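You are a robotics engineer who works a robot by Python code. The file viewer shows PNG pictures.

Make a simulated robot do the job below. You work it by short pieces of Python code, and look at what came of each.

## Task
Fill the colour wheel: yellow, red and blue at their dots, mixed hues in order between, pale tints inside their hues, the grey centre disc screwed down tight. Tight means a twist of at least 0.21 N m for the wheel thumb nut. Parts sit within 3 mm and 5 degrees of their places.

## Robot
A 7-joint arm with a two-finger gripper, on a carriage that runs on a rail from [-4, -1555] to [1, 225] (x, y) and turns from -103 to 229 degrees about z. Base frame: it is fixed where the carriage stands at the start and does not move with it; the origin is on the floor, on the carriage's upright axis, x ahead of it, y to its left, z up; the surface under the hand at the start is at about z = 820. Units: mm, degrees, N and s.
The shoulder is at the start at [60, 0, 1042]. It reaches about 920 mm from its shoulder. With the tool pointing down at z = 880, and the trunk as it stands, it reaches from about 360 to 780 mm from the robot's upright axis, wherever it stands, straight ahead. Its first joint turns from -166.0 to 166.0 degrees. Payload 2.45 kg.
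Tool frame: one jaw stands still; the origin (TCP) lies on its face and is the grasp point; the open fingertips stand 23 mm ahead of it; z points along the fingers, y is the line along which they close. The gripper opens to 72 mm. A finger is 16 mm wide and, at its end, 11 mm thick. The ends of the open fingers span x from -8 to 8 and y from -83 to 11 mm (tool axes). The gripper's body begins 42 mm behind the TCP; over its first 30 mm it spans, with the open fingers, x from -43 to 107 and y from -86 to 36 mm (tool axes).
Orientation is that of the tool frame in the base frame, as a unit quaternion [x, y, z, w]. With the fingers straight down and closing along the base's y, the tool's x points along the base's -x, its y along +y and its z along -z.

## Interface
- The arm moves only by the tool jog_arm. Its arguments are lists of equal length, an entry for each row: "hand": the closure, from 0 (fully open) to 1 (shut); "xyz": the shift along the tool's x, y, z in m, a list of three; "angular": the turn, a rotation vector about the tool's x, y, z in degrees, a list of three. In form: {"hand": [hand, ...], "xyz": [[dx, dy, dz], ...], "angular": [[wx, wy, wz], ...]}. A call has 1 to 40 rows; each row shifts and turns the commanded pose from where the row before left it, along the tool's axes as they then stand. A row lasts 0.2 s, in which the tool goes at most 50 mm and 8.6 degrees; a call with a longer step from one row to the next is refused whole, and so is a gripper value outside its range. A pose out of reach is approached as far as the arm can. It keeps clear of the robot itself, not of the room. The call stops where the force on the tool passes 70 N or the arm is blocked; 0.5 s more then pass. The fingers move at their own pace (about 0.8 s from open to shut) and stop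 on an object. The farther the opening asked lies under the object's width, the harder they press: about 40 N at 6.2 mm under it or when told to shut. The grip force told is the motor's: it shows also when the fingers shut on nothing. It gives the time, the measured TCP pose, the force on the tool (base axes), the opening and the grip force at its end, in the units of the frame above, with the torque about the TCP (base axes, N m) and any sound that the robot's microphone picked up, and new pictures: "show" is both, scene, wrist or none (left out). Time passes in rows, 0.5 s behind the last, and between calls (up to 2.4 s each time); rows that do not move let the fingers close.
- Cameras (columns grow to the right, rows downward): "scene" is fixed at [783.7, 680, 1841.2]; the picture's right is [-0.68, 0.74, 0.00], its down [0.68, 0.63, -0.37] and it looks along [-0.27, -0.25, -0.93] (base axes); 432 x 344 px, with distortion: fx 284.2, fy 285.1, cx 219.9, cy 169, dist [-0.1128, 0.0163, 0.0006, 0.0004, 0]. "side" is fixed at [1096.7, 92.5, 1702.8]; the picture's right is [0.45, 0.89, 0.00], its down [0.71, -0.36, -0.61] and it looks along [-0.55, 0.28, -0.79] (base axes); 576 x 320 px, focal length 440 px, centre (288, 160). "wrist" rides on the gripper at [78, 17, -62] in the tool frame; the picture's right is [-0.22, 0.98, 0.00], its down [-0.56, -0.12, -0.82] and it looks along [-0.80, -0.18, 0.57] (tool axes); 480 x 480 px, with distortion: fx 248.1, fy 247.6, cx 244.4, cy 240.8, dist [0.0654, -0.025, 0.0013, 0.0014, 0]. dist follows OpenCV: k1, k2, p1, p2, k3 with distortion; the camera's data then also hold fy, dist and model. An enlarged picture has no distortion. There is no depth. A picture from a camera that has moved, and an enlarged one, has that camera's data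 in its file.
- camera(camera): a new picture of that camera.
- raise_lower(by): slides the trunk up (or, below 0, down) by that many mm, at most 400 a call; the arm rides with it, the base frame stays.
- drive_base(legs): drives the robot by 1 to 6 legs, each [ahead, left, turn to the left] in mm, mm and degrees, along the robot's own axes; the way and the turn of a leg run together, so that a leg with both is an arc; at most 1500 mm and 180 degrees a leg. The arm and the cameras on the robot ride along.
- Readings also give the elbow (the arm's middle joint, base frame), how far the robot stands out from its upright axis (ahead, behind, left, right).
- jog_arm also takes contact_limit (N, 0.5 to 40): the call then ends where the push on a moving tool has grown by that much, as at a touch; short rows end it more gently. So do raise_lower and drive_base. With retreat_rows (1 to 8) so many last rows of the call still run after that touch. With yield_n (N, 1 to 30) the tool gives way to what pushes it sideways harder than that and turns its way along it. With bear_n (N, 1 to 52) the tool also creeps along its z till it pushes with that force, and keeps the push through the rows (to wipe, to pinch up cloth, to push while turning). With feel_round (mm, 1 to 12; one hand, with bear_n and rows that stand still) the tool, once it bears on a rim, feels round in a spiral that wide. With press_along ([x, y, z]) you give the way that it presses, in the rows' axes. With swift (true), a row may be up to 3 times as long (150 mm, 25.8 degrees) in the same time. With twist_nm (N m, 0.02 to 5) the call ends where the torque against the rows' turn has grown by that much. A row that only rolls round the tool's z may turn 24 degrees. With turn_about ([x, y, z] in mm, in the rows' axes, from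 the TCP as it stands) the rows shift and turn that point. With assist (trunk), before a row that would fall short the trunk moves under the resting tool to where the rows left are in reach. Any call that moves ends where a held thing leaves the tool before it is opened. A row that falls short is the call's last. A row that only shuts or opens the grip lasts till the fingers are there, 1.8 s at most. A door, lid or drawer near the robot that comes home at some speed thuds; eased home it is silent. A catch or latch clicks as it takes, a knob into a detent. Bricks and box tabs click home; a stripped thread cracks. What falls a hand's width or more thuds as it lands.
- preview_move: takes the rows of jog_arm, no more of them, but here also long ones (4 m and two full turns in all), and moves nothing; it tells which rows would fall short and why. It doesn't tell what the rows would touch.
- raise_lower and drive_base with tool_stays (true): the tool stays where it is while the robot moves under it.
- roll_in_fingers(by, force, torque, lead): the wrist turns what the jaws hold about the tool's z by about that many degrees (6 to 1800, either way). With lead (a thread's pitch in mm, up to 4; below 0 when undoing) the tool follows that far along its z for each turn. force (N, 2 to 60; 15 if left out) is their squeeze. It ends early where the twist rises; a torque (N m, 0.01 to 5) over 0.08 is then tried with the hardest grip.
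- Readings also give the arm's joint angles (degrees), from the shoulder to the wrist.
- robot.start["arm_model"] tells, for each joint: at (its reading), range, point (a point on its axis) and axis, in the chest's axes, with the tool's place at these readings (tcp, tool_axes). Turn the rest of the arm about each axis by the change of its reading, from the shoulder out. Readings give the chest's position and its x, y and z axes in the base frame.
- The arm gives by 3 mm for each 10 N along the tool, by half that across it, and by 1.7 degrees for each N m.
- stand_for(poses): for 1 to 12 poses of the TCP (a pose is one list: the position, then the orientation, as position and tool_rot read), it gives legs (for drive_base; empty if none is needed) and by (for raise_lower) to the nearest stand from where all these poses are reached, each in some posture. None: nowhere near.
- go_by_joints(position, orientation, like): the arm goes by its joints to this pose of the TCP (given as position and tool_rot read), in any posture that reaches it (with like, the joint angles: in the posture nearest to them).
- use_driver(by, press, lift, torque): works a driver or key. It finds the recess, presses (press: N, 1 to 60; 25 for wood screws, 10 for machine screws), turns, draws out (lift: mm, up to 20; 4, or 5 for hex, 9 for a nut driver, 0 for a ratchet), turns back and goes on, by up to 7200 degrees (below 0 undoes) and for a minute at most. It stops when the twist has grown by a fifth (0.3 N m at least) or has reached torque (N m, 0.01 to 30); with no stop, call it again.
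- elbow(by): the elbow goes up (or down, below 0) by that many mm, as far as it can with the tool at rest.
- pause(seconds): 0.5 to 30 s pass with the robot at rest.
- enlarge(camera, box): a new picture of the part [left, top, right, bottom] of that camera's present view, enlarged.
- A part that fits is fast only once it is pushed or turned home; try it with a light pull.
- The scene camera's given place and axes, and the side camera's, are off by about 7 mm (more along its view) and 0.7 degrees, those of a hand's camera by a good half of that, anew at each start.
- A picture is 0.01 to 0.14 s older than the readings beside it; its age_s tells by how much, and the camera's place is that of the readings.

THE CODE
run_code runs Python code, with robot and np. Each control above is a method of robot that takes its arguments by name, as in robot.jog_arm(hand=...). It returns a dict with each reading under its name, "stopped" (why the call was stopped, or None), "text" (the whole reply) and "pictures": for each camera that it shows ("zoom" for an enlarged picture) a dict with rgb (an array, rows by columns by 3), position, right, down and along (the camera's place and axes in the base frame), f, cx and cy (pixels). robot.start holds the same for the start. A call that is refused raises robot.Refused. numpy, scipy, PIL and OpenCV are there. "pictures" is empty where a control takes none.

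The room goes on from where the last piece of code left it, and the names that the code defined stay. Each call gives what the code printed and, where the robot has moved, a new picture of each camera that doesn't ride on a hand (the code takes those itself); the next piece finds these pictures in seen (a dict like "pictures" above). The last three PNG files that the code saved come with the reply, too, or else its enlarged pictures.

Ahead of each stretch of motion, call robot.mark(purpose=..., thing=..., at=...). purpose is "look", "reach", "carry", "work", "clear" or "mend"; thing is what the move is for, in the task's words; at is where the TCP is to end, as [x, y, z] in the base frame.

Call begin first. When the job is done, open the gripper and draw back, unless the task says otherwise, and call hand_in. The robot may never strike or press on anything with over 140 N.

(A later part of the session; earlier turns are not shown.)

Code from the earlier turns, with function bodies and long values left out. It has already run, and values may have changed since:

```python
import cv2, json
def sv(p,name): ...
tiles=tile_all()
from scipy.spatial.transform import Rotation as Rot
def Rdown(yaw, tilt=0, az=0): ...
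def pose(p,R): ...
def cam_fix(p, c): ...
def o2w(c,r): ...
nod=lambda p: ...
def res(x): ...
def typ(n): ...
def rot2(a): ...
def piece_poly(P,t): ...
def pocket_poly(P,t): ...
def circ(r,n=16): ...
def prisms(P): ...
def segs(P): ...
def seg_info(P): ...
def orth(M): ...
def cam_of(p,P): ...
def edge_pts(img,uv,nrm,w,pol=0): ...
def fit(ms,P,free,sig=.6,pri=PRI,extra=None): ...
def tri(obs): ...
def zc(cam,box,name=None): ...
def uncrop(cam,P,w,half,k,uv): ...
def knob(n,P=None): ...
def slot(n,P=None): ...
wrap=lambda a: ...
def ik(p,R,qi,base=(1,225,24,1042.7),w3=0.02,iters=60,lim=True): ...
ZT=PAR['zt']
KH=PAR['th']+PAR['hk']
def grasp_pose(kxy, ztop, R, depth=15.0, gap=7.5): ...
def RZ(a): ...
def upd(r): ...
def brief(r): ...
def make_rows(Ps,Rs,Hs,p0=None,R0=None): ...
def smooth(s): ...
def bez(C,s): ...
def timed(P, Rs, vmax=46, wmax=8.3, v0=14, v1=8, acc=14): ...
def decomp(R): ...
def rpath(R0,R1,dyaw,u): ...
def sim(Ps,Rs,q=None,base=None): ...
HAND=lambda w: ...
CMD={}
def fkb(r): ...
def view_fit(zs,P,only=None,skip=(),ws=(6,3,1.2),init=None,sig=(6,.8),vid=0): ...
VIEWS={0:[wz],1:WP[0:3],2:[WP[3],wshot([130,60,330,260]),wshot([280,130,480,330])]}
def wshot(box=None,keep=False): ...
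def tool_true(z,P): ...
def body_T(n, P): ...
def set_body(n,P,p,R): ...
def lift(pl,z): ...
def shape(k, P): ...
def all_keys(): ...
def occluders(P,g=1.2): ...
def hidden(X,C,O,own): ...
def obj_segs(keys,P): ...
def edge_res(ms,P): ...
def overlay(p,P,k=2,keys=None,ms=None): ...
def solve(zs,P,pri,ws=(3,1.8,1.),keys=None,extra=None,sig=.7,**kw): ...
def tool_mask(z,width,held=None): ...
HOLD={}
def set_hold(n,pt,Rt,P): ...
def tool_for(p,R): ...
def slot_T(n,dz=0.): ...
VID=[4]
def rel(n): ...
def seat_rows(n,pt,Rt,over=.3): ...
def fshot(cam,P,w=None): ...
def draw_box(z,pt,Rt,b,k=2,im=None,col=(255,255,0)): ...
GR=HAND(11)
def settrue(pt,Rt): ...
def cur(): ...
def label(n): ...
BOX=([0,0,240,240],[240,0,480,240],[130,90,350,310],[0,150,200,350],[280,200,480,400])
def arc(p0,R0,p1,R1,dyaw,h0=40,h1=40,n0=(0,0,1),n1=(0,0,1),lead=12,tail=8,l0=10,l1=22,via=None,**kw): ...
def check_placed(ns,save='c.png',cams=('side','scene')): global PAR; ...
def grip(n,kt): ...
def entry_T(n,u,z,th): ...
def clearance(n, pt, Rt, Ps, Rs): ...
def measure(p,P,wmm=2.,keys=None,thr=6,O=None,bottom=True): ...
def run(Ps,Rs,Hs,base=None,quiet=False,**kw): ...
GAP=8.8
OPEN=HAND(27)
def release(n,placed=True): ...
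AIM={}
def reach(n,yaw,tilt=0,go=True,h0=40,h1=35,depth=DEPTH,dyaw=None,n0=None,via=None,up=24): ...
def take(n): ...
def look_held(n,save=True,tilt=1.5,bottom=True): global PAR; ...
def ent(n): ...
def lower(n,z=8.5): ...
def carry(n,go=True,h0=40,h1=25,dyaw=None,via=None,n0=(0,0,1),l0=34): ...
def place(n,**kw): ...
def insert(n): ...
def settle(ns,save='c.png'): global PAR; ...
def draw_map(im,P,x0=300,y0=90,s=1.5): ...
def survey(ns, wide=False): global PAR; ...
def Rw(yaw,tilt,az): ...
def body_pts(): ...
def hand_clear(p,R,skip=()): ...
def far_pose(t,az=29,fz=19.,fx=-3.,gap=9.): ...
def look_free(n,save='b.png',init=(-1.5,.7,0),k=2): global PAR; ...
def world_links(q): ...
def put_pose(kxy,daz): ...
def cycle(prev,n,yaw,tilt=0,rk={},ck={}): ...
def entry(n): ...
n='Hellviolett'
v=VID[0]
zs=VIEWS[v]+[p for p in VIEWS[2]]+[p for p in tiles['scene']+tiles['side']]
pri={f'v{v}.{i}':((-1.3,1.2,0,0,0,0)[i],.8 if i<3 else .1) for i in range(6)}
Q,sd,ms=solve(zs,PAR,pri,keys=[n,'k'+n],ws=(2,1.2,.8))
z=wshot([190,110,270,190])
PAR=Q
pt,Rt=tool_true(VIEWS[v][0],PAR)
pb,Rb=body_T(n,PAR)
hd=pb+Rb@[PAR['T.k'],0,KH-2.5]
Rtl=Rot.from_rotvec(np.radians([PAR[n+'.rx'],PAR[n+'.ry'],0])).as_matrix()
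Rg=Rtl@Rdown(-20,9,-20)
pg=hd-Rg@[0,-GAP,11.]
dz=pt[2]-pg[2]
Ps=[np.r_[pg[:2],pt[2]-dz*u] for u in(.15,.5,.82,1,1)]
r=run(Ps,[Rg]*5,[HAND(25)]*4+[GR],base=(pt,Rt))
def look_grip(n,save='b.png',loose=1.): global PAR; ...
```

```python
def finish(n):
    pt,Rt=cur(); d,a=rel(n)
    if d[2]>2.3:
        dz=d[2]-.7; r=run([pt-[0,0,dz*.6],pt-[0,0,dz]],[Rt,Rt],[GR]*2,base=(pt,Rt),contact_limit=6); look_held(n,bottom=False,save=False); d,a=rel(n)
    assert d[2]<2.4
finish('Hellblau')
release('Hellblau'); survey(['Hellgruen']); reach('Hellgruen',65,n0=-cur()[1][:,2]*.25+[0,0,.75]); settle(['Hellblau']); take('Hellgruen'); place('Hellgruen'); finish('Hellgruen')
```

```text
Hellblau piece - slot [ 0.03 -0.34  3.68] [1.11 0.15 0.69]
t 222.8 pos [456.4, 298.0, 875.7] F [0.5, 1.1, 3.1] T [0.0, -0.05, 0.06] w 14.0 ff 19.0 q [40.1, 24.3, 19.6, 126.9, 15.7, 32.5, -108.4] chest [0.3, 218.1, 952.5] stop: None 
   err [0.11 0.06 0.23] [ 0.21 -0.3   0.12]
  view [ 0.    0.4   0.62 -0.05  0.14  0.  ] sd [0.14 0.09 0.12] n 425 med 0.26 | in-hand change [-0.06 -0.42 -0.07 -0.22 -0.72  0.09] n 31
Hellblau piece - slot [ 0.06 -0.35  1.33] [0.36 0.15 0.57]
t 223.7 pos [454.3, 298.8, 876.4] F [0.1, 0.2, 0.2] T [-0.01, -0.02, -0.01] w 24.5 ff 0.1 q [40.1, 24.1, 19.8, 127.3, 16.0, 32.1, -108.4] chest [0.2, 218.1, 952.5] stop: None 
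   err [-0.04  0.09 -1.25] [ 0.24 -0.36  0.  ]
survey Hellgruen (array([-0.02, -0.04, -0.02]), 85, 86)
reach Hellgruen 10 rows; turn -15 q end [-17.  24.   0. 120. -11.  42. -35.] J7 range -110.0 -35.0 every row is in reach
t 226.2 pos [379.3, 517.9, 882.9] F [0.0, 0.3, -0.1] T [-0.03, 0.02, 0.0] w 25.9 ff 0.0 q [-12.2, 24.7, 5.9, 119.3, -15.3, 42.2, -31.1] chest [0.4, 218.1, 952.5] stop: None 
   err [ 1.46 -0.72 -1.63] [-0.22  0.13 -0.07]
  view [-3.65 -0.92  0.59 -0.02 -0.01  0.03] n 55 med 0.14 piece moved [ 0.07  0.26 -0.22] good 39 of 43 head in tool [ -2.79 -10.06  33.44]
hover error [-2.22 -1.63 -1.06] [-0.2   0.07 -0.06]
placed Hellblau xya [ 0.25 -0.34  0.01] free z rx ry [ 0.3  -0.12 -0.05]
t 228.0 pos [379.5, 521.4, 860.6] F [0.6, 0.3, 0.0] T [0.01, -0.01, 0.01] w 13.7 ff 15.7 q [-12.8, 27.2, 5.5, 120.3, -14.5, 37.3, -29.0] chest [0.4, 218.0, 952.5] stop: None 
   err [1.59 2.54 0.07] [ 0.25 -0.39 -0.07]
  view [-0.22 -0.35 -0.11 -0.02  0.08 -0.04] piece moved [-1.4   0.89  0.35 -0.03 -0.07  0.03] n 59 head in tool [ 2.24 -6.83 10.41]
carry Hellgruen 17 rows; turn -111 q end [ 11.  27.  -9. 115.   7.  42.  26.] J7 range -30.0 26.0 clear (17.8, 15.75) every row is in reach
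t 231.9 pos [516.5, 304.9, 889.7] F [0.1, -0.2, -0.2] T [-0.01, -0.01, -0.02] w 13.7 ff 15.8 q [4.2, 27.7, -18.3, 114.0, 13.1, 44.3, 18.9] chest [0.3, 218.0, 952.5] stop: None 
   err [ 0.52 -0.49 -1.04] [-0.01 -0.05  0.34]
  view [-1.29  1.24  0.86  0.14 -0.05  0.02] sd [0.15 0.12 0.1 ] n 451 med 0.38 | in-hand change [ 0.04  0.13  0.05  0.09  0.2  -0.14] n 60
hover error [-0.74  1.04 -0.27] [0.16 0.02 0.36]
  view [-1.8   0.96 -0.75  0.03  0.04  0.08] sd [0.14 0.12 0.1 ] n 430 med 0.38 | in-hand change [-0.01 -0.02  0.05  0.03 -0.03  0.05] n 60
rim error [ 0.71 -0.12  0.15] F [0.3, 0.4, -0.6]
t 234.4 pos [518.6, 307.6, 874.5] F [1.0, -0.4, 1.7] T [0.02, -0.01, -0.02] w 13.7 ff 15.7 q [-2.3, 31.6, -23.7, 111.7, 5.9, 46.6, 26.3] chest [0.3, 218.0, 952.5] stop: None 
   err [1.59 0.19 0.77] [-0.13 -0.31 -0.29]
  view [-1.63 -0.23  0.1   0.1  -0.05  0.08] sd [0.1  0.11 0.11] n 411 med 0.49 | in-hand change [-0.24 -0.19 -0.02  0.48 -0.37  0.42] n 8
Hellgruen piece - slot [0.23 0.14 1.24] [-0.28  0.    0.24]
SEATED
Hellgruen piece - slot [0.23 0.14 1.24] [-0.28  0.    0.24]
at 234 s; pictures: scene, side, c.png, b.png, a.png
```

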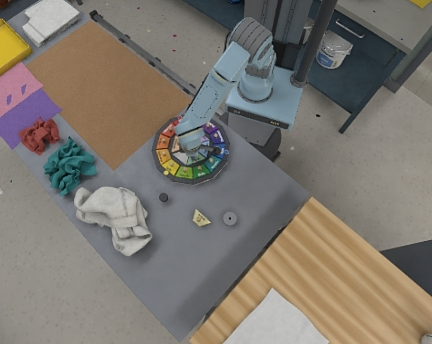

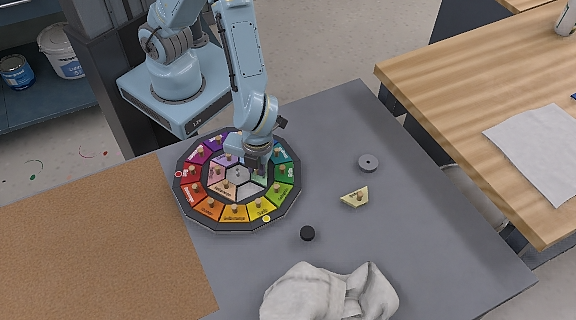

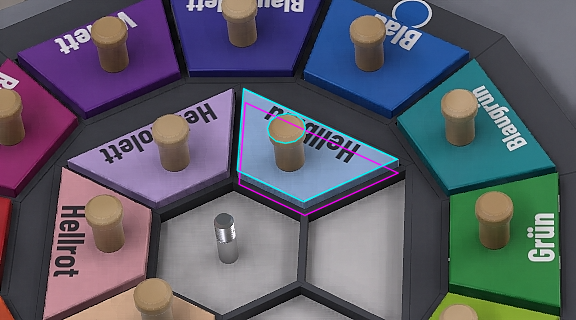

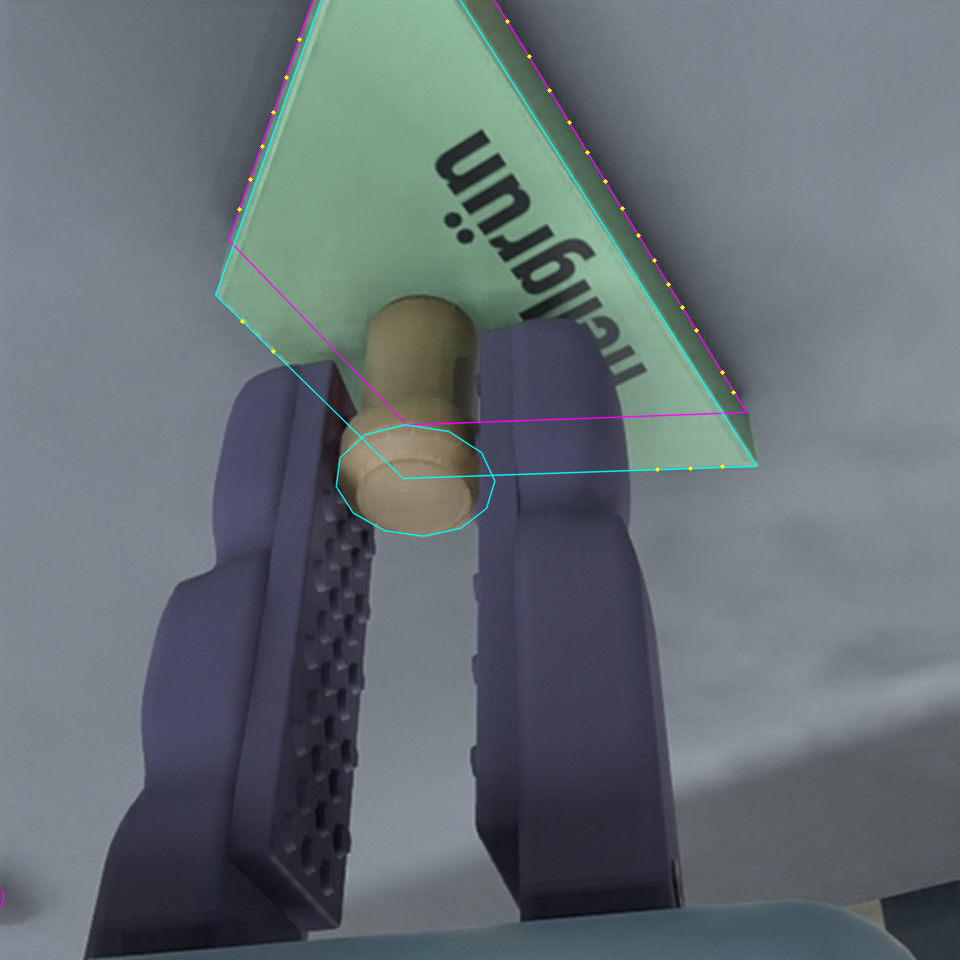

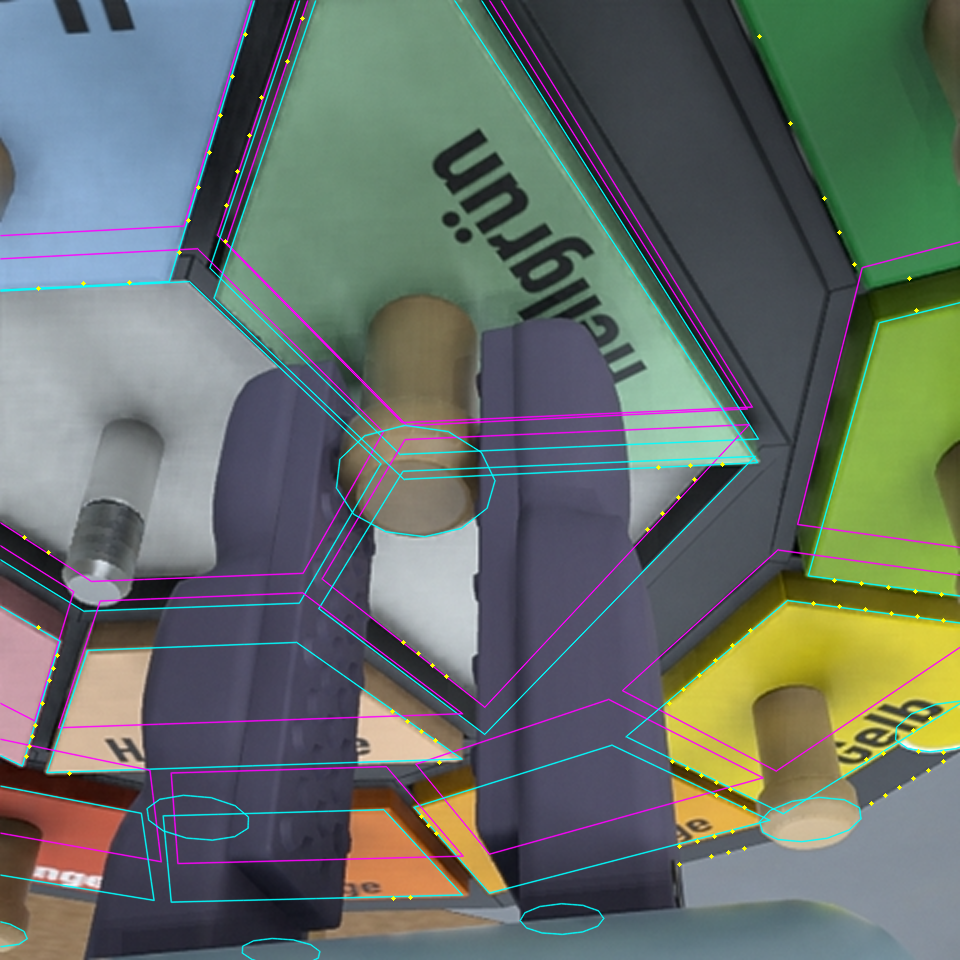

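```python
release('Hellgruen'); survey(['Hellgelb']); reach('Hellgelb',-70); settle(['Hellgruen']); take('Hellgelb'); place('Hellgelb',dyaw=(slot('Hellgelb')[1]-PAR['Hellgelb.a'])%360); finish('Hellgelb')
```

```text
t 235.5 pos [518.3, 308.2, 874.8] F [0.3, 0.6, -0.5] T [0.01, 0.01, 0.03] w 24.8 ff 0.1 q [-2.6, 31.5, -23.8, 111.6, 5.8, 46.8, 26.6] chest [0.4, 218.1, 952.5] stop: None 
   err [-0.29 -0.7  -1.22] [-0.22  0.1  -0.05]
survey Hellgelb (array([-0.06,  0.  , -0.05]), 87, 93)
reach Hellgelb 10 rows; turn -23 q end [ -2.  56. -10.  56. -14.  82.  64.] J7 range 28.0 64.0 every row is in reach
t 238.0 pos [684.7, 490.9, 881.8] F [0.1, -0.3, 1.1] T [-0.01, -0.02, 0.0] w 25.9 ff 0.0 q [-9.4, 59.3, -29.0, 53.6, 0.3, 86.5, 53.7] chest [0.8, 218.6, 951.4] stop: None 
   err [ 1.02 -0.38 -2.73] [-0.38  0.26  0.27]
  view [-1.42  0.91  0.08 -0.02 -0.03 -0.12] n 148 med 0.14 piece moved [-0.01  0.02 -0.11] good 76 of 76 head in tool [-0.47 -8.25 31.93]
hover error [-0.54  0.49 -2.63] [-0.39  0.27  0.04]
placed Hellgruen xya [ 0.42 -0.35 -0.04] free z rx ry [0.13 0.05 0.04]
t 239.5 pos [684.9, 491.4, 862.0] F [0.2, 0.1, 0.1] T [-0.01, 0.03, -0.01] w 14.0 ff 12.8 q [-9.4, 60.3, -28.5, 55.3, 2.3, 82.7, 54.5] chest [0.8, 218.5, 951.4] stop: None 
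   err [1.23 0.11 1.47] [-0.09  0.07  0.2 ]
  view [-1.32 -0.15 -0.81  0.03 -0.03  0.03] piece moved [ 1.7   0.68  0.43 -0.01  0.07 -0.04] n 58 head in tool [ 0.09 -7.   11.12]
carry Hellgelb 26 rows; turn 183 q end [  31.   27.   13.  115.  -20.   36. -110.] J7 range -110.0 56.0 clear (18.0, 25.75) every row is in reach
t 245.2 pos [529.5, 263.8, 891.7] F [-0.3, 0.0, -0.3] T [-0.01, -0.03, -0.01] w 13.5 ff 16.0 q [32.7, 26.9, 14.9, 114.5, -22.0, 37.4, -108.6] chest [0.7, 218.6, 951.4] stop: None 
   err [1.55 1.59 1.93] [ 0.09  0.04 -0.3 ]
  view [-1.49 -0.33 -0.02 -0.13 -0.04  0.02] sd [0.12 0.1  0.13] n 491 med 0.31 | in-hand change [-0.07 -0.06 -0.02 -0.05 -0.18  0.1 ] n 57
hover error [0.06 1.   1.72] [-0.04  0.05 -0.32]
  view [ 0.02  0.63 -0.5  -0.15 -0.03 -0.  ] sd [0.12 0.1  0.14] n 445 med 0.41 | in-hand change [ 0.01 -0.06 -0.01 -0.04 -0.08 -0.01] n 58
rim error [-0.56 -0.3  -0.5 ] F [0.4, 1.0, 0.0]
t 247.8 pos [530.9, 260.5, 875.3] F [-2.8, 0.6, 4.2] T [0.01, -0.05, -0.02] w 13.5 ff 15.7 q [32.9, 31.3, 15.3, 109.5, -23.7, 47.5, -113.1] chest [0.7, 218.6, 951.4] stop: None 
   err [ 0.69 -1.78  0.78] [ 0.09  0.29 -0.03]
  view [-0.09  1.28  0.47 -0.1  -0.19  0.1 ] sd [0.13 0.09 0.14] n 384 med 0.43 | in-hand change [-0.3  -0.59 -0.08 -0.14 -0.78  0.66] n 44
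Hellgelb piece - slot [ 0.49 -1.15  1.48] [-0.71  0.72 -0.08]
SEATED
Hellgelb piece - slot [ 0.49 -1.15  1.48] [-0.71  0.72 -0.08]
at 248 s; pictures: scene, side, c.png, b.png, a.png
```

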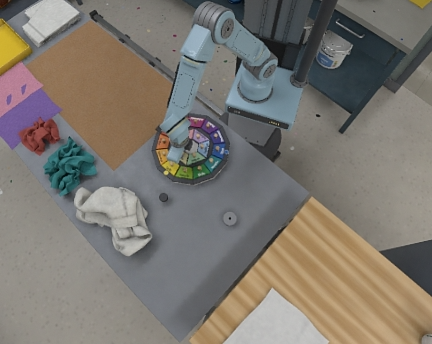

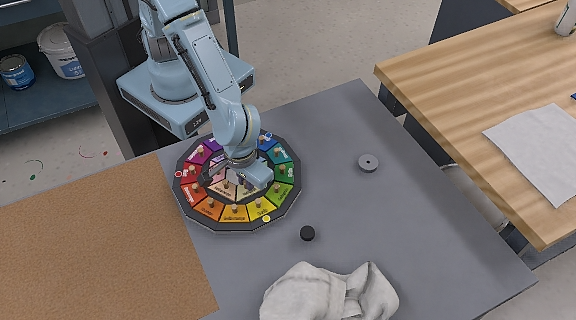

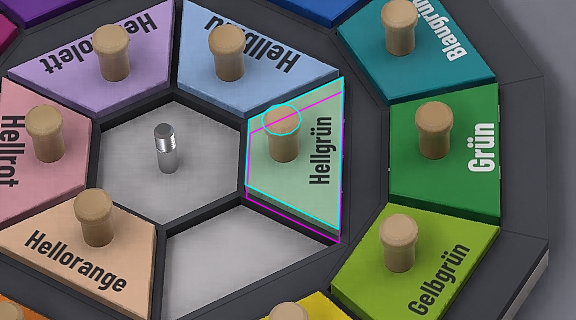

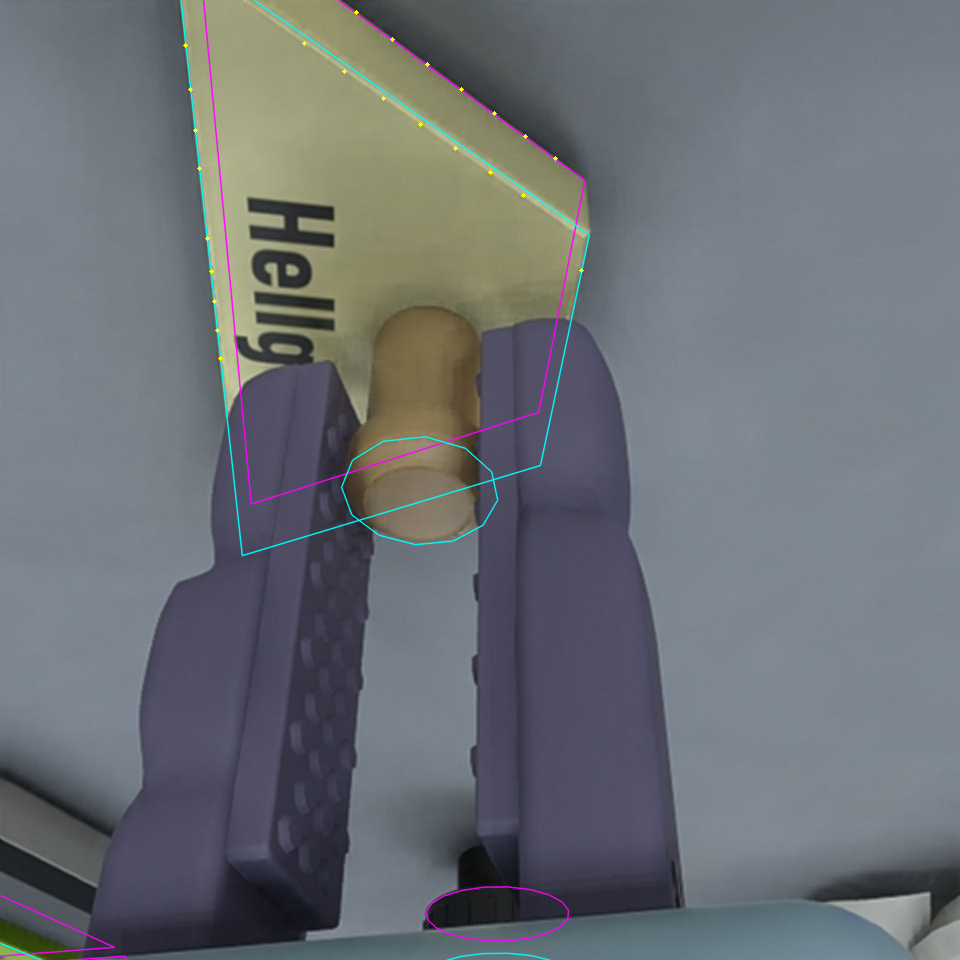

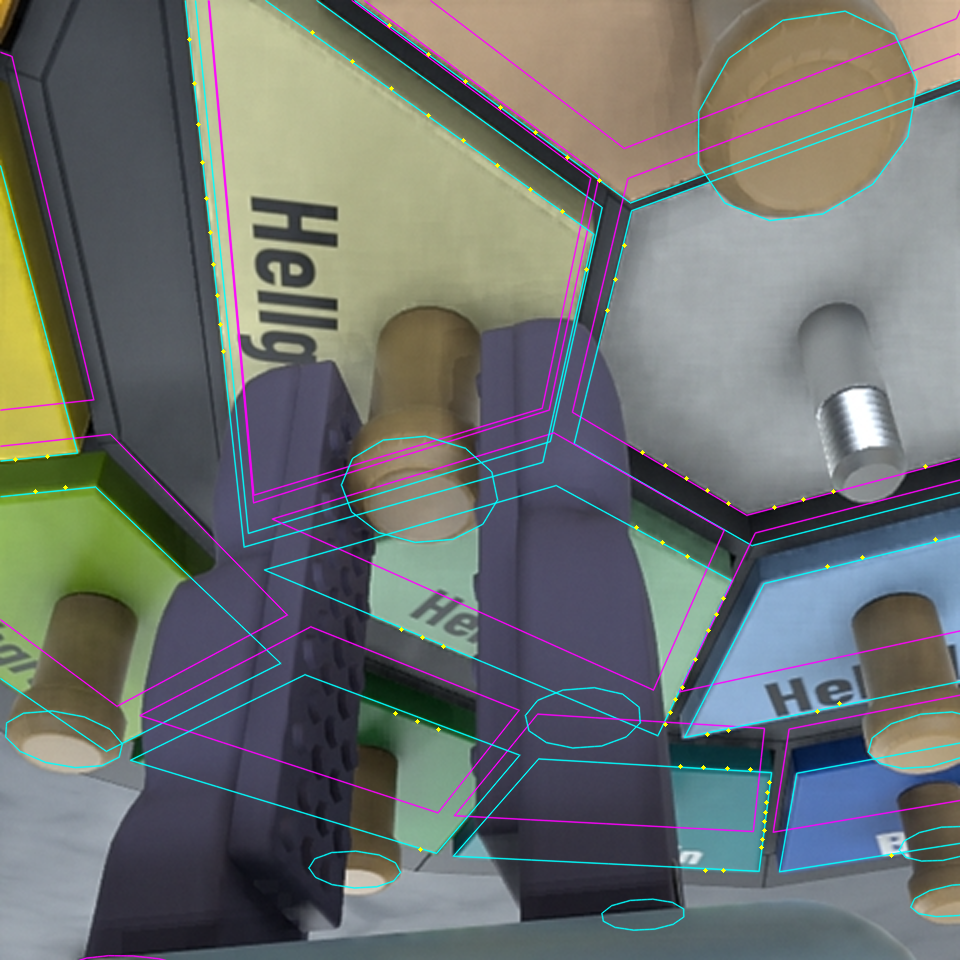

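```python
release('Hellgelb'); survey(['disc'])
def label(n): return {'disc':'grey centre disc','nut':'wheel thumb nut'}[n]
def reach_round(n,yaw,depth,gap,opening,up):
    pt,Rt=cur(); Rg=Rdown(yaw); top=np.r_[PAR[n+'.x'],PAR[n+'.y'],ZT+PAR[n+'.h']]; pg=top-Rg@[0,-(PAR[n+'.r']+gap),23-depth]; ph=pg+[0,0,up]; AIM.update(R=Rg,depth=depth,gap=gap,open=HAND(opening))
    dy=wrap(yaw-decomp(Rt)[0]); Ps,Rs=arc(pt,Rt,ph,Rg,dy,h0=40,h1=40,lead=24,tail=6,l0=20,l1=6,v0=12,v1=6,acc=12); Qs,E=sim(Ps,Rs)
    h0=CMD['h']; Hs=np.r_[h0,h0,np.linspace(h0,HAND(opening),len(Ps)-4),HAND(opening),HAND(opening)]
    pv=robot.preview_move(**make_rows(np.vstack([Ps,pg]),list(Rs)+[Rg],np.r_[Hs,Hs[-1]],pt,Rt))['text']; assert pv.startswith('every'),pv
    print(len(Ps),'rows',Qs[-1].round(0),min(hand_clear(p_,R_)[1] for p_,R_ in zip(Ps[1:],Rs[1:])))
    robot.mark(purpose='reach',thing=label(n),at=pg.tolist()); r=run(Ps,Rs,Hs,base=(pt,Rt)); assert r['stopped'] is None
reach_round('disc',63.7,7,2,60,20)
settle(['Hellgelb'])
kt=look_free('disc')
```

```text
t 249.1 pos [530.5, 260.5, 876.3] F [0.2, 0.5, -0.4] T [0.03, -0.02, 0.0] w 24.7 ff 0.0 q [33.0, 31.2, 15.3, 109.7, -23.7, 47.4, -113.1] chest [0.7, 218.5, 951.4] stop: None 
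   err [ 1.45 -0.36 -0.79] [ 0.01  0.23 -0.09]
survey disc (array([ 0.07, -0.03]), 31, 34)
12 rows [-10.  47.  -1.  77. -17.  66. -49.] 25.3
t 251.8 pos [573.5, 579.1, 867.2] F [0.8, 0.8, -0.9] T [-0.01, 0.01, 0.01] w 60.3 ff 0.1 q [-6.8, 48.0, 4.8, 75.2, -22.4, 67.2, -46.2] chest [0.8, 218.6, 951.4] stop: None 
   err [ 2.02  1.32 -1.72] [-0.18  0.29 -0.  ]
placed Hellgelb xya [ 0.32 -0.25 -0.11] free z rx ry [-0.18  0.18  0.1 ]
  view [-0.55  0.49 -0.12 -0.01  0.01 -0.01] n 37 med 0.21 piece moved [-0.02 -0.  ] good 33 of 37 head in tool [  2.06 -26.41  34.02]
at 252 s; pictures: scene, side, c.png, b.png
```

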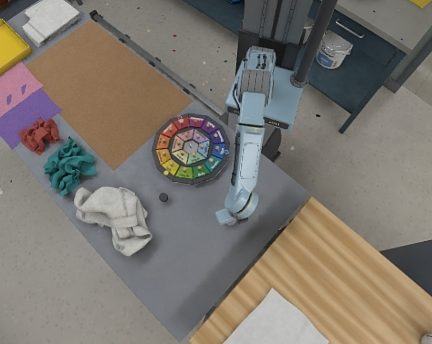

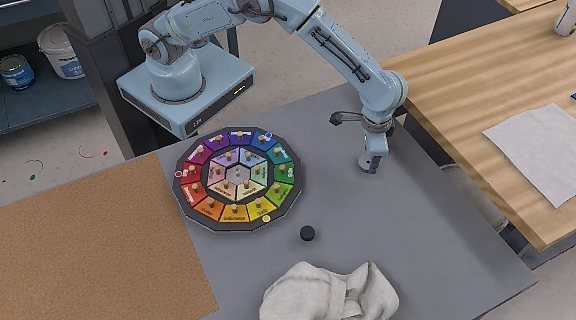

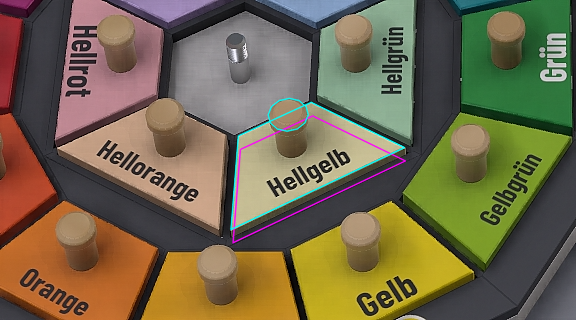

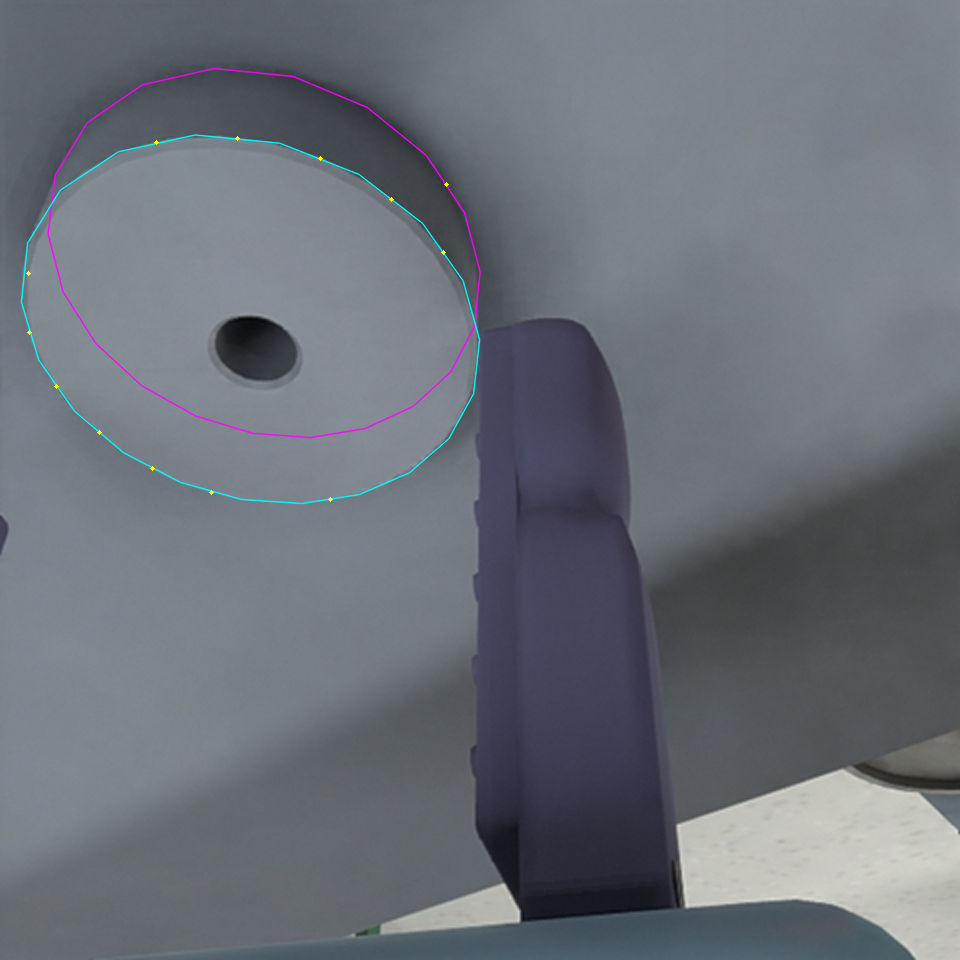

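```python
_shape0=shape
def shape(k,P):
    if k=='hole':
        p,R=body_T('disc',P); pl=circ(P['hole.r'],16); z=P['disc.h']-.5; return lift(pl,z)@R.T+p,lift(pl,z)@R.T+p,5
    if k=='stud':
        pl=circ(P['stud.r'],12)+[P['wx'],P['wy']]; return lift(pl,P['stud.z']),lift(pl,P['stud.z']),5
    return _shape0(k,P)
PAR.update({'hole.r':4.55,'stud.r':2.95,'stud.z':858.})
def down_round(n):
    pt,Rt=cur(); Rg=AIM['R']; top=np.r_[PAR[n+'.x'],PAR[n+'.y'],ZT+PAR[n+'.h']]; pg=top-Rg@[0,-(PAR[n+'.r']+AIM['gap']),23-AIM['depth']]; dz=pt[2]-pg[2]
    Ps=[np.r_[pg[:2],pt[2]-dz*u] for u in(.25,.6,.87,1)]; r=run(Ps,[Rg]*4,[AIM['open']]*4,base=(pt,Rt)); assert r['stopped'] is None
def close_round(n,kt,w,depth):
    pt,Rt=cur(); sh=Rt@[kt[0],kt[1]+PAR[n+'.r']+.2,kt[2]-(23-depth)]; print('shift',sh)
    r=run([pt+sh,pt+sh],[Rt,Rt],[HAND(2*PAR[n+'.r']+4),HAND(w)],base=(pt,Rt)); return r
BOX=([0,0,240,240],[240,0,480,240],[90,70,330,310],[0,150,200,350],[280,200,480,400])
down_round('disc'); kt=look_free('disc',k=1)
GD=HAND(45.5); r=close_round('disc',kt,45.5,6.5)
def look_round(n,save='a.png',on_table=True):
    global PAR
    VID[0]+=1; v=VID[0]; zs=[wshot(list(b)) for b in BOX]
    for z in zs: z['id']=v
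    pri={f'v{v}.{i}':((-1.1,.6,0,0,0,0)[i],1.2 if i<3 else .12) for i in range(6)}; Q=dict(PAR); Q.update({k:pri[k][0] for k in pri})
    keys=[k for k in all_keys() if k[0]!='k' and (k!='nut' or n=='nut')]
    Q,sd,ms=solve(zs,Q,pri,keys=keys,ws=(3,))
    pr2={f'{n}.{k}':(Q[f'{n}.{k}'],s_) for k,s_ in dict(x=1.2,y=1.2,z=.1,rx=.3,ry=.3).items()}; Q0=dict(Q)
    Q,sd2,ms2=solve(zs,Q,{**pri,**pr2},keys=keys,ws=(2.2,1.4,.8)); PAR=Q; VIEWS[v]=zs; pt,Rt=tool_true(zs[0],Q); settrue(pt,Rt); set_hold(n,pt,Rt,PAR)
    print('  view',np.array([Q[k] for k in pri]),'moved',np.array([Q[k]-Q0[k] for k in pr2]),'n',sum((m['k']==n).sum() for m in ms2),'top in tool',HOLD['p']+HOLD['R']@[0,0,PAR[n+'.h']])
    if save: sv(overlay(zs[2],PAR,2,keys=[n]+(['hole'] if n=='disc' else []),ms=ms2),save)
look_round('disc')
```

```text
t 252.8 pos [570.8, 573.6, 851.1] F [-0.2, -0.4, -0.5] T [0.01, 0.0, -0.03] w 60.3 ff 0.1 q [-6.6, 48.4, 4.7, 77.7, -21.6, 62.9, -44.6] chest [0.7, 218.5, 951.4] stop: None 
   err [-0.66 -4.18  2.18] [ 0.08 -0.35  0.06]
  view [ 0.02  1.55 -0.57 -0.   -0.   -0.  ] n 32 med 0.17 piece moved [-0.04 -0.02] good 30 of 33 head in tool [ -2.58 -26.01  17.8 ]
shift [ 2.09  1.84 -1.28]
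t 253.7 pos [572.2, 575.8, 848.5] F [-0.2, -0.7, -0.5] T [0.03, 0.0, 0.0] w 48.8 ff 23.3 q [-6.8, 48.8, 4.6, 77.3, -21.7, 63.0, -44.5] chest [0.8, 218.5, 951.4] stop: None 
   err [-0.72 -1.19 -0.74] [ 0.04  0.01 -0.1 ]
  view [ 0.01  0.42 -0.24 -0.01 -0.01 -0.01] moved [-1.11  0.18  0.    0.02 -0.05] n 21 top in tool [ -0.67 -24.17  15.49]
at 254 s; pictures: scene, side, b.png, a.png
```

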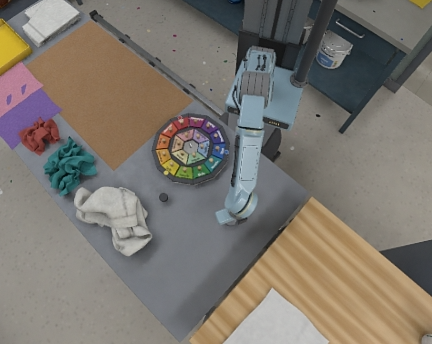

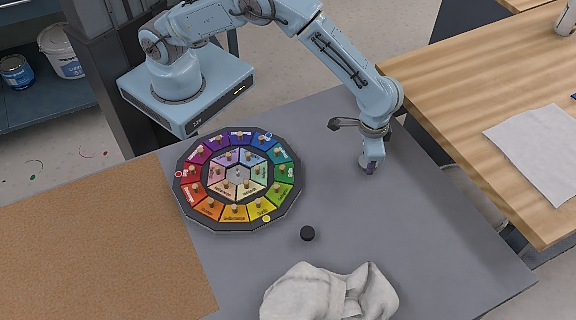

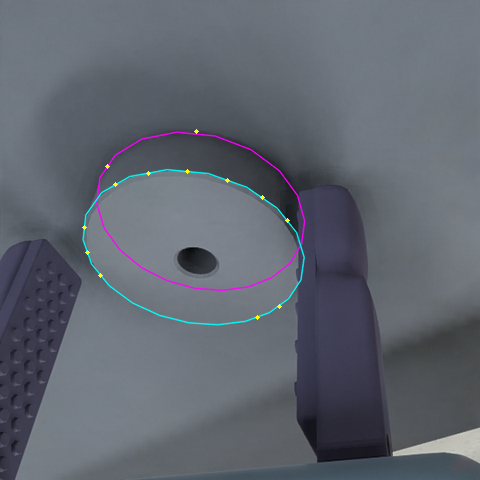

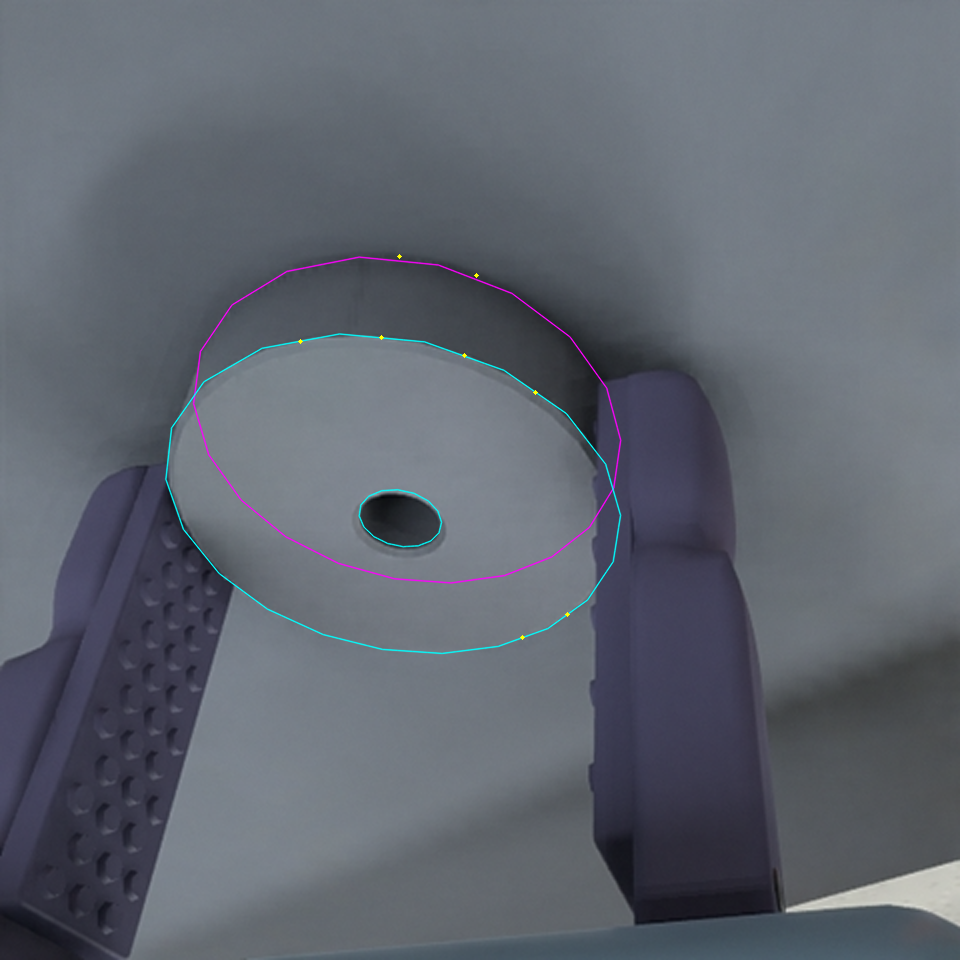

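```python
def centre_T(n,z): return np.array([PAR['wx'],PAR['wy'],z]),RZ(PAR[n+'.a'])
def carry_round(n,z,G,yaw=None,h0=42):
    pt,Rt=cur(); dy=0 if yaw is None else wrap(yaw-decomp(Rt)[0]); p1,R1=tool_for(np.array([PAR['wx'],PAR['wy'],z]),RZ(PAR[n+'.a']+dy))
    Ps,Rs=arc(pt,Rt,p1,R1,dy,h0=h0,h1=18,lead=30,tail=12,l0=36,l1=12,v0=12,v1=5,acc=12); cl=clearance(n,pt,Rt,Ps,Rs)
    print(len(Ps),'rows',cl,min(hand_clear(p_,R_)[1] for p_,R_ in zip(Ps[2:],Rs[2:])),np.array([p+R@HOLD['p'] for p,R in zip(Ps,Rs)]).round(0).tolist())
    pv=robot.preview_move(**make_rows(Ps,Rs,[G]*len(Ps),pt,Rt))['text']; assert pv.startswith('every') and cl[0]>7,pv
    robot.mark(purpose='carry',thing=label(n),at=tool_for(*centre_T(n,838 if n=='disc' else 856))[0].tolist()); r=run(Ps,Rs,[G]*len(Ps),base=(pt,Rt)); assert r['stopped'] is None
def look_centre(n,save=True):
    pt,Rt=look_held(n,save=save,tilt=.4); p,R=body_T(n,PAR); d=p-[PAR['wx'],PAR['wy'],0]; print(n,'bottom centre vs stud axis, z:',d,'tilt',np.array([PAR[n+'.rx'],PAR[n+'.ry']])); return d
carry_round('disc',870,GD); d=look_centre('disc')
zs=[fshot(c,[PAR['wx'],PAR['wy'],875]) for c in('side','scene')]
sv(overlay(zs[0],PAR,2,keys=['disc','hole','stud','pC']),'b.png'); sv(overlay(zs[1],PAR,2,keys=['disc','hole','stud','pC']),'c.png')
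```

```text
12 rows (14.2, 11.75) 8.7 [[594.0, 566.0, 838.0], [594.0, 565.0, 867.0], [583.0, 533.0, 887.0], [569.0, 491.0, 894.0], [554.0, 449.0, 897.0], [539.0, 406.0, 899.0], [525.0, 364.0, 899.0], [511.0, 325.0, 897.0], [501.0, 294.0, 895.0], [493.0, 271.0, 891.0], [490.0, 262.0, 879.0], [490.0, 262.0, 870.0]]
t 256.5 pos [467.1, 275.0, 897.3] F [0.2, -0.4, -0.7] T [0.02, 0.02, 0.02] w 48.8 ff 23.0 q [22.1, 21.7, 3.6, 121.0, -13.5, 43.0, -67.9] chest [0.7, 218.5, 951.4] stop: None 
   err [-0.42  2.85 -0.34] [ 0.06 -0.08 -0.11]
  view [ 0.05 -0.18  0.17 -0.03 -0.05 -0.04] sd [0.14 0.12 0.12] n 501 med 0.39 | in-hand change [-0.2  -0.05  0.28  0.06 -0.07] n 40
disc bottom centre vs stud axis, z: [ -0.51   2.55 870.09] tilt [ 0.13 -0.03]
at 257 s; pictures: scene, side, a.png, b.png, c.png
```

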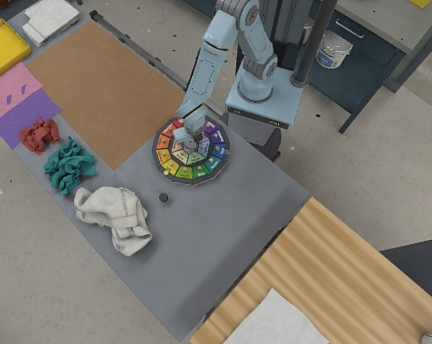

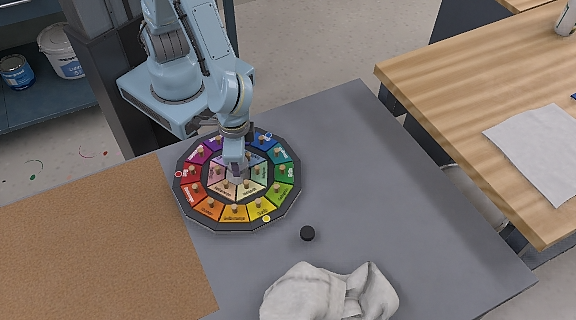

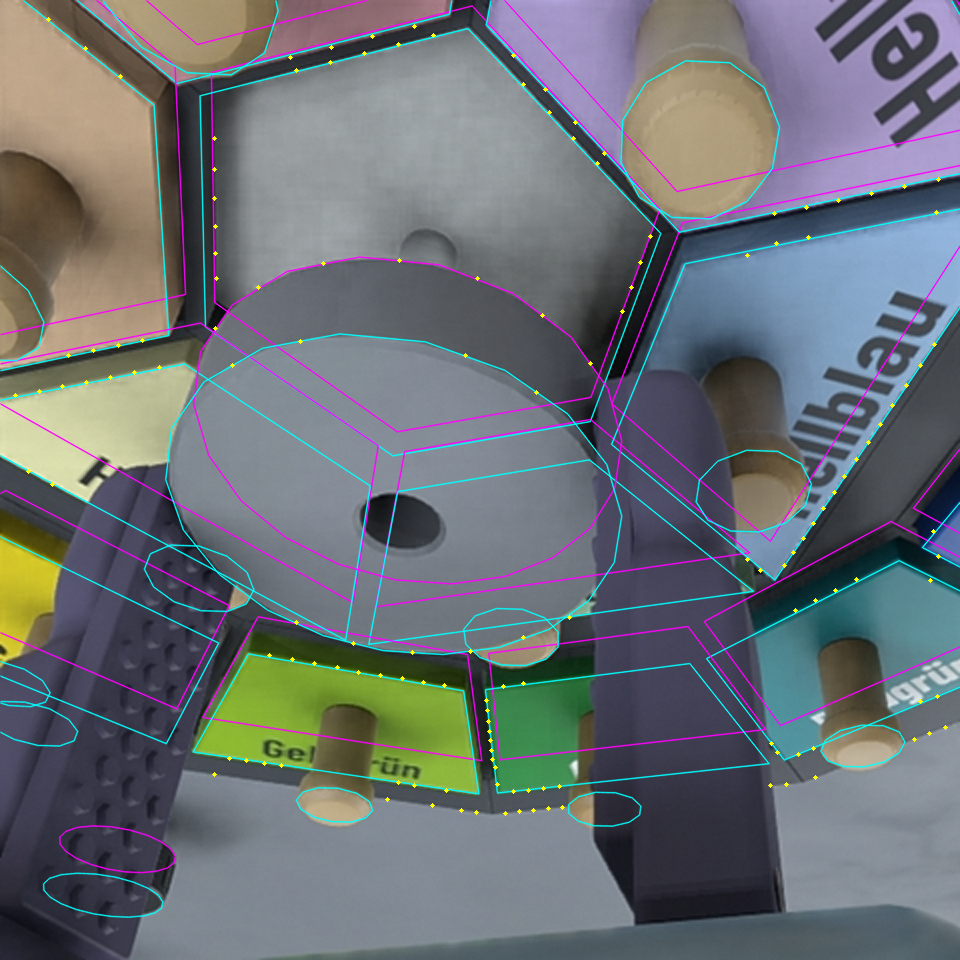

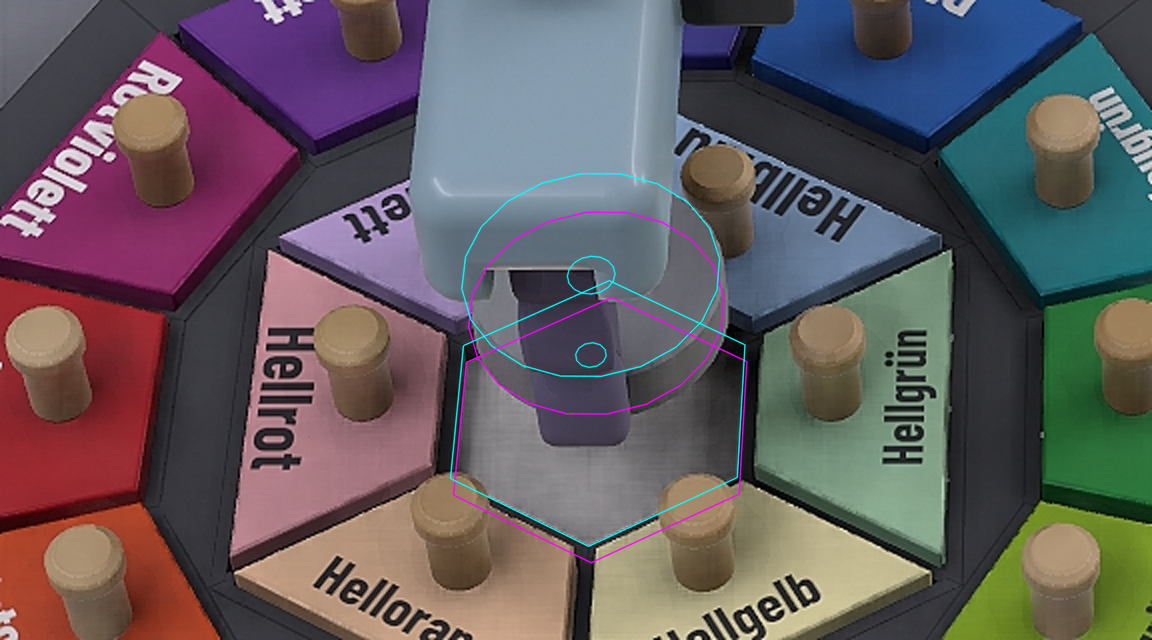

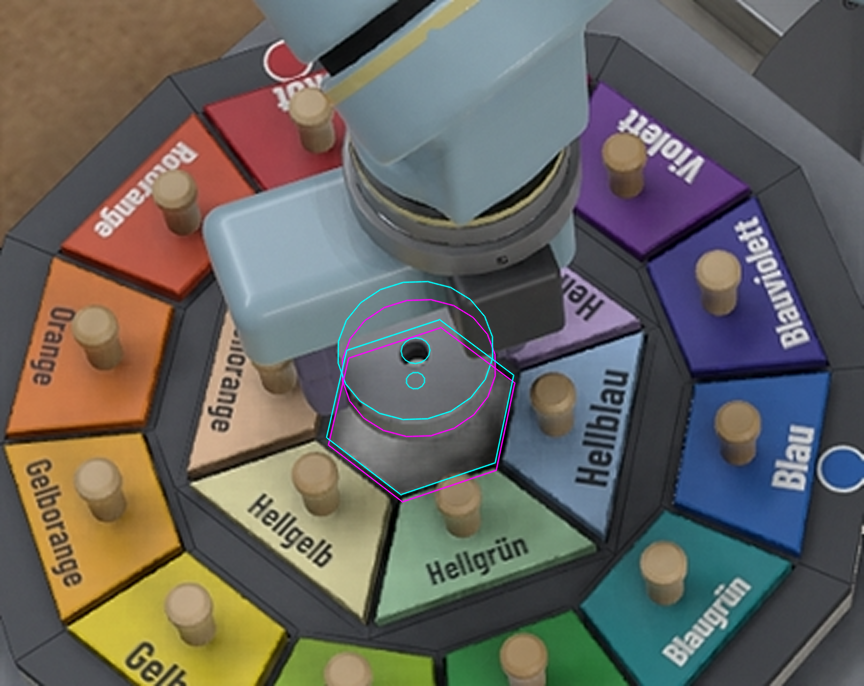

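```python
def to_centre(n,z,G,us=(.5,1),**kw):
    pt,Rt=cur(); p1,R1=tool_for(*centre_T(n,z))
    return run([np.r_[p1[:2],pt[2]+(p1[2]-pt[2])*u] for u in us],[R1]*len(us),[G]*len(us),base=(pt,Rt),**kw)
to_centre('disc',861,GD); d=look_centre('disc',save=False)
assert np.hypot(d[0],d[1])<1.8
r=to_centre('disc',840.3,GD,us=(.05,.12,.2,.3,.45,.65,.82,.93,1),contact_limit=5); d=look_centre('disc')
```

```text
t 257.4 pos [468.8, 271.5, 889.7] F [0.7, -0.5, -1.1] T [0.02, 0.03, 0.01] w 48.8 ff 23.1 q [22.3, 22.7, 3.5, 121.3, -13.2, 41.4, -67.8] chest [0.8, 218.5, 951.4] stop: None 
   err [ 1.03 -0.76  1.32] [ 0.11 -0.14 -0.04]
  view [-0.43  0.77 -0.85  0.06  0.05 -0.03] sd [0.14 0.12 0.11] n 467 med 0.4 | in-hand change [ 0.1  -0.01 -0.12 -0.04 -0.01] n 39
disc bottom centre vs stud axis, z: [  0.69   0.08 861.37] tilt [ 0.04 -0.05]
t 258.8 pos [467.2, 271.1, 887.6] F [-1.0, -0.4, -0.6] T [0.01, 0.01, -0.01] w 48.8 ff 22.6 q [22.3, 22.9, 3.5, 121.5, -13.1, 40.9, -67.6] chest [0.8, 218.5, 951.3] stop: stopped in row 5: the force on the tool changed by as much as was asked; the commanded pose now lies on the row's line, as far along as the tool got 
   err [-0.48 -1.15 19.79] [ 0.07 -0.16 -0.03]
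  view [ 0.65  1.02 -0.99  0.02  0.07 -0.1 ] sd [0.13 0.11 0.11] n 487 med 0.39 | in-hand change [-0.04  0.02  0.03  0.01 -0.01] n 38
disc bottom centre vs stud axis, z: [  0.17  -0.16 859.09] tilt [ 0.07 -0.04]
at 259 s; pictures: scene, side, a.png
```

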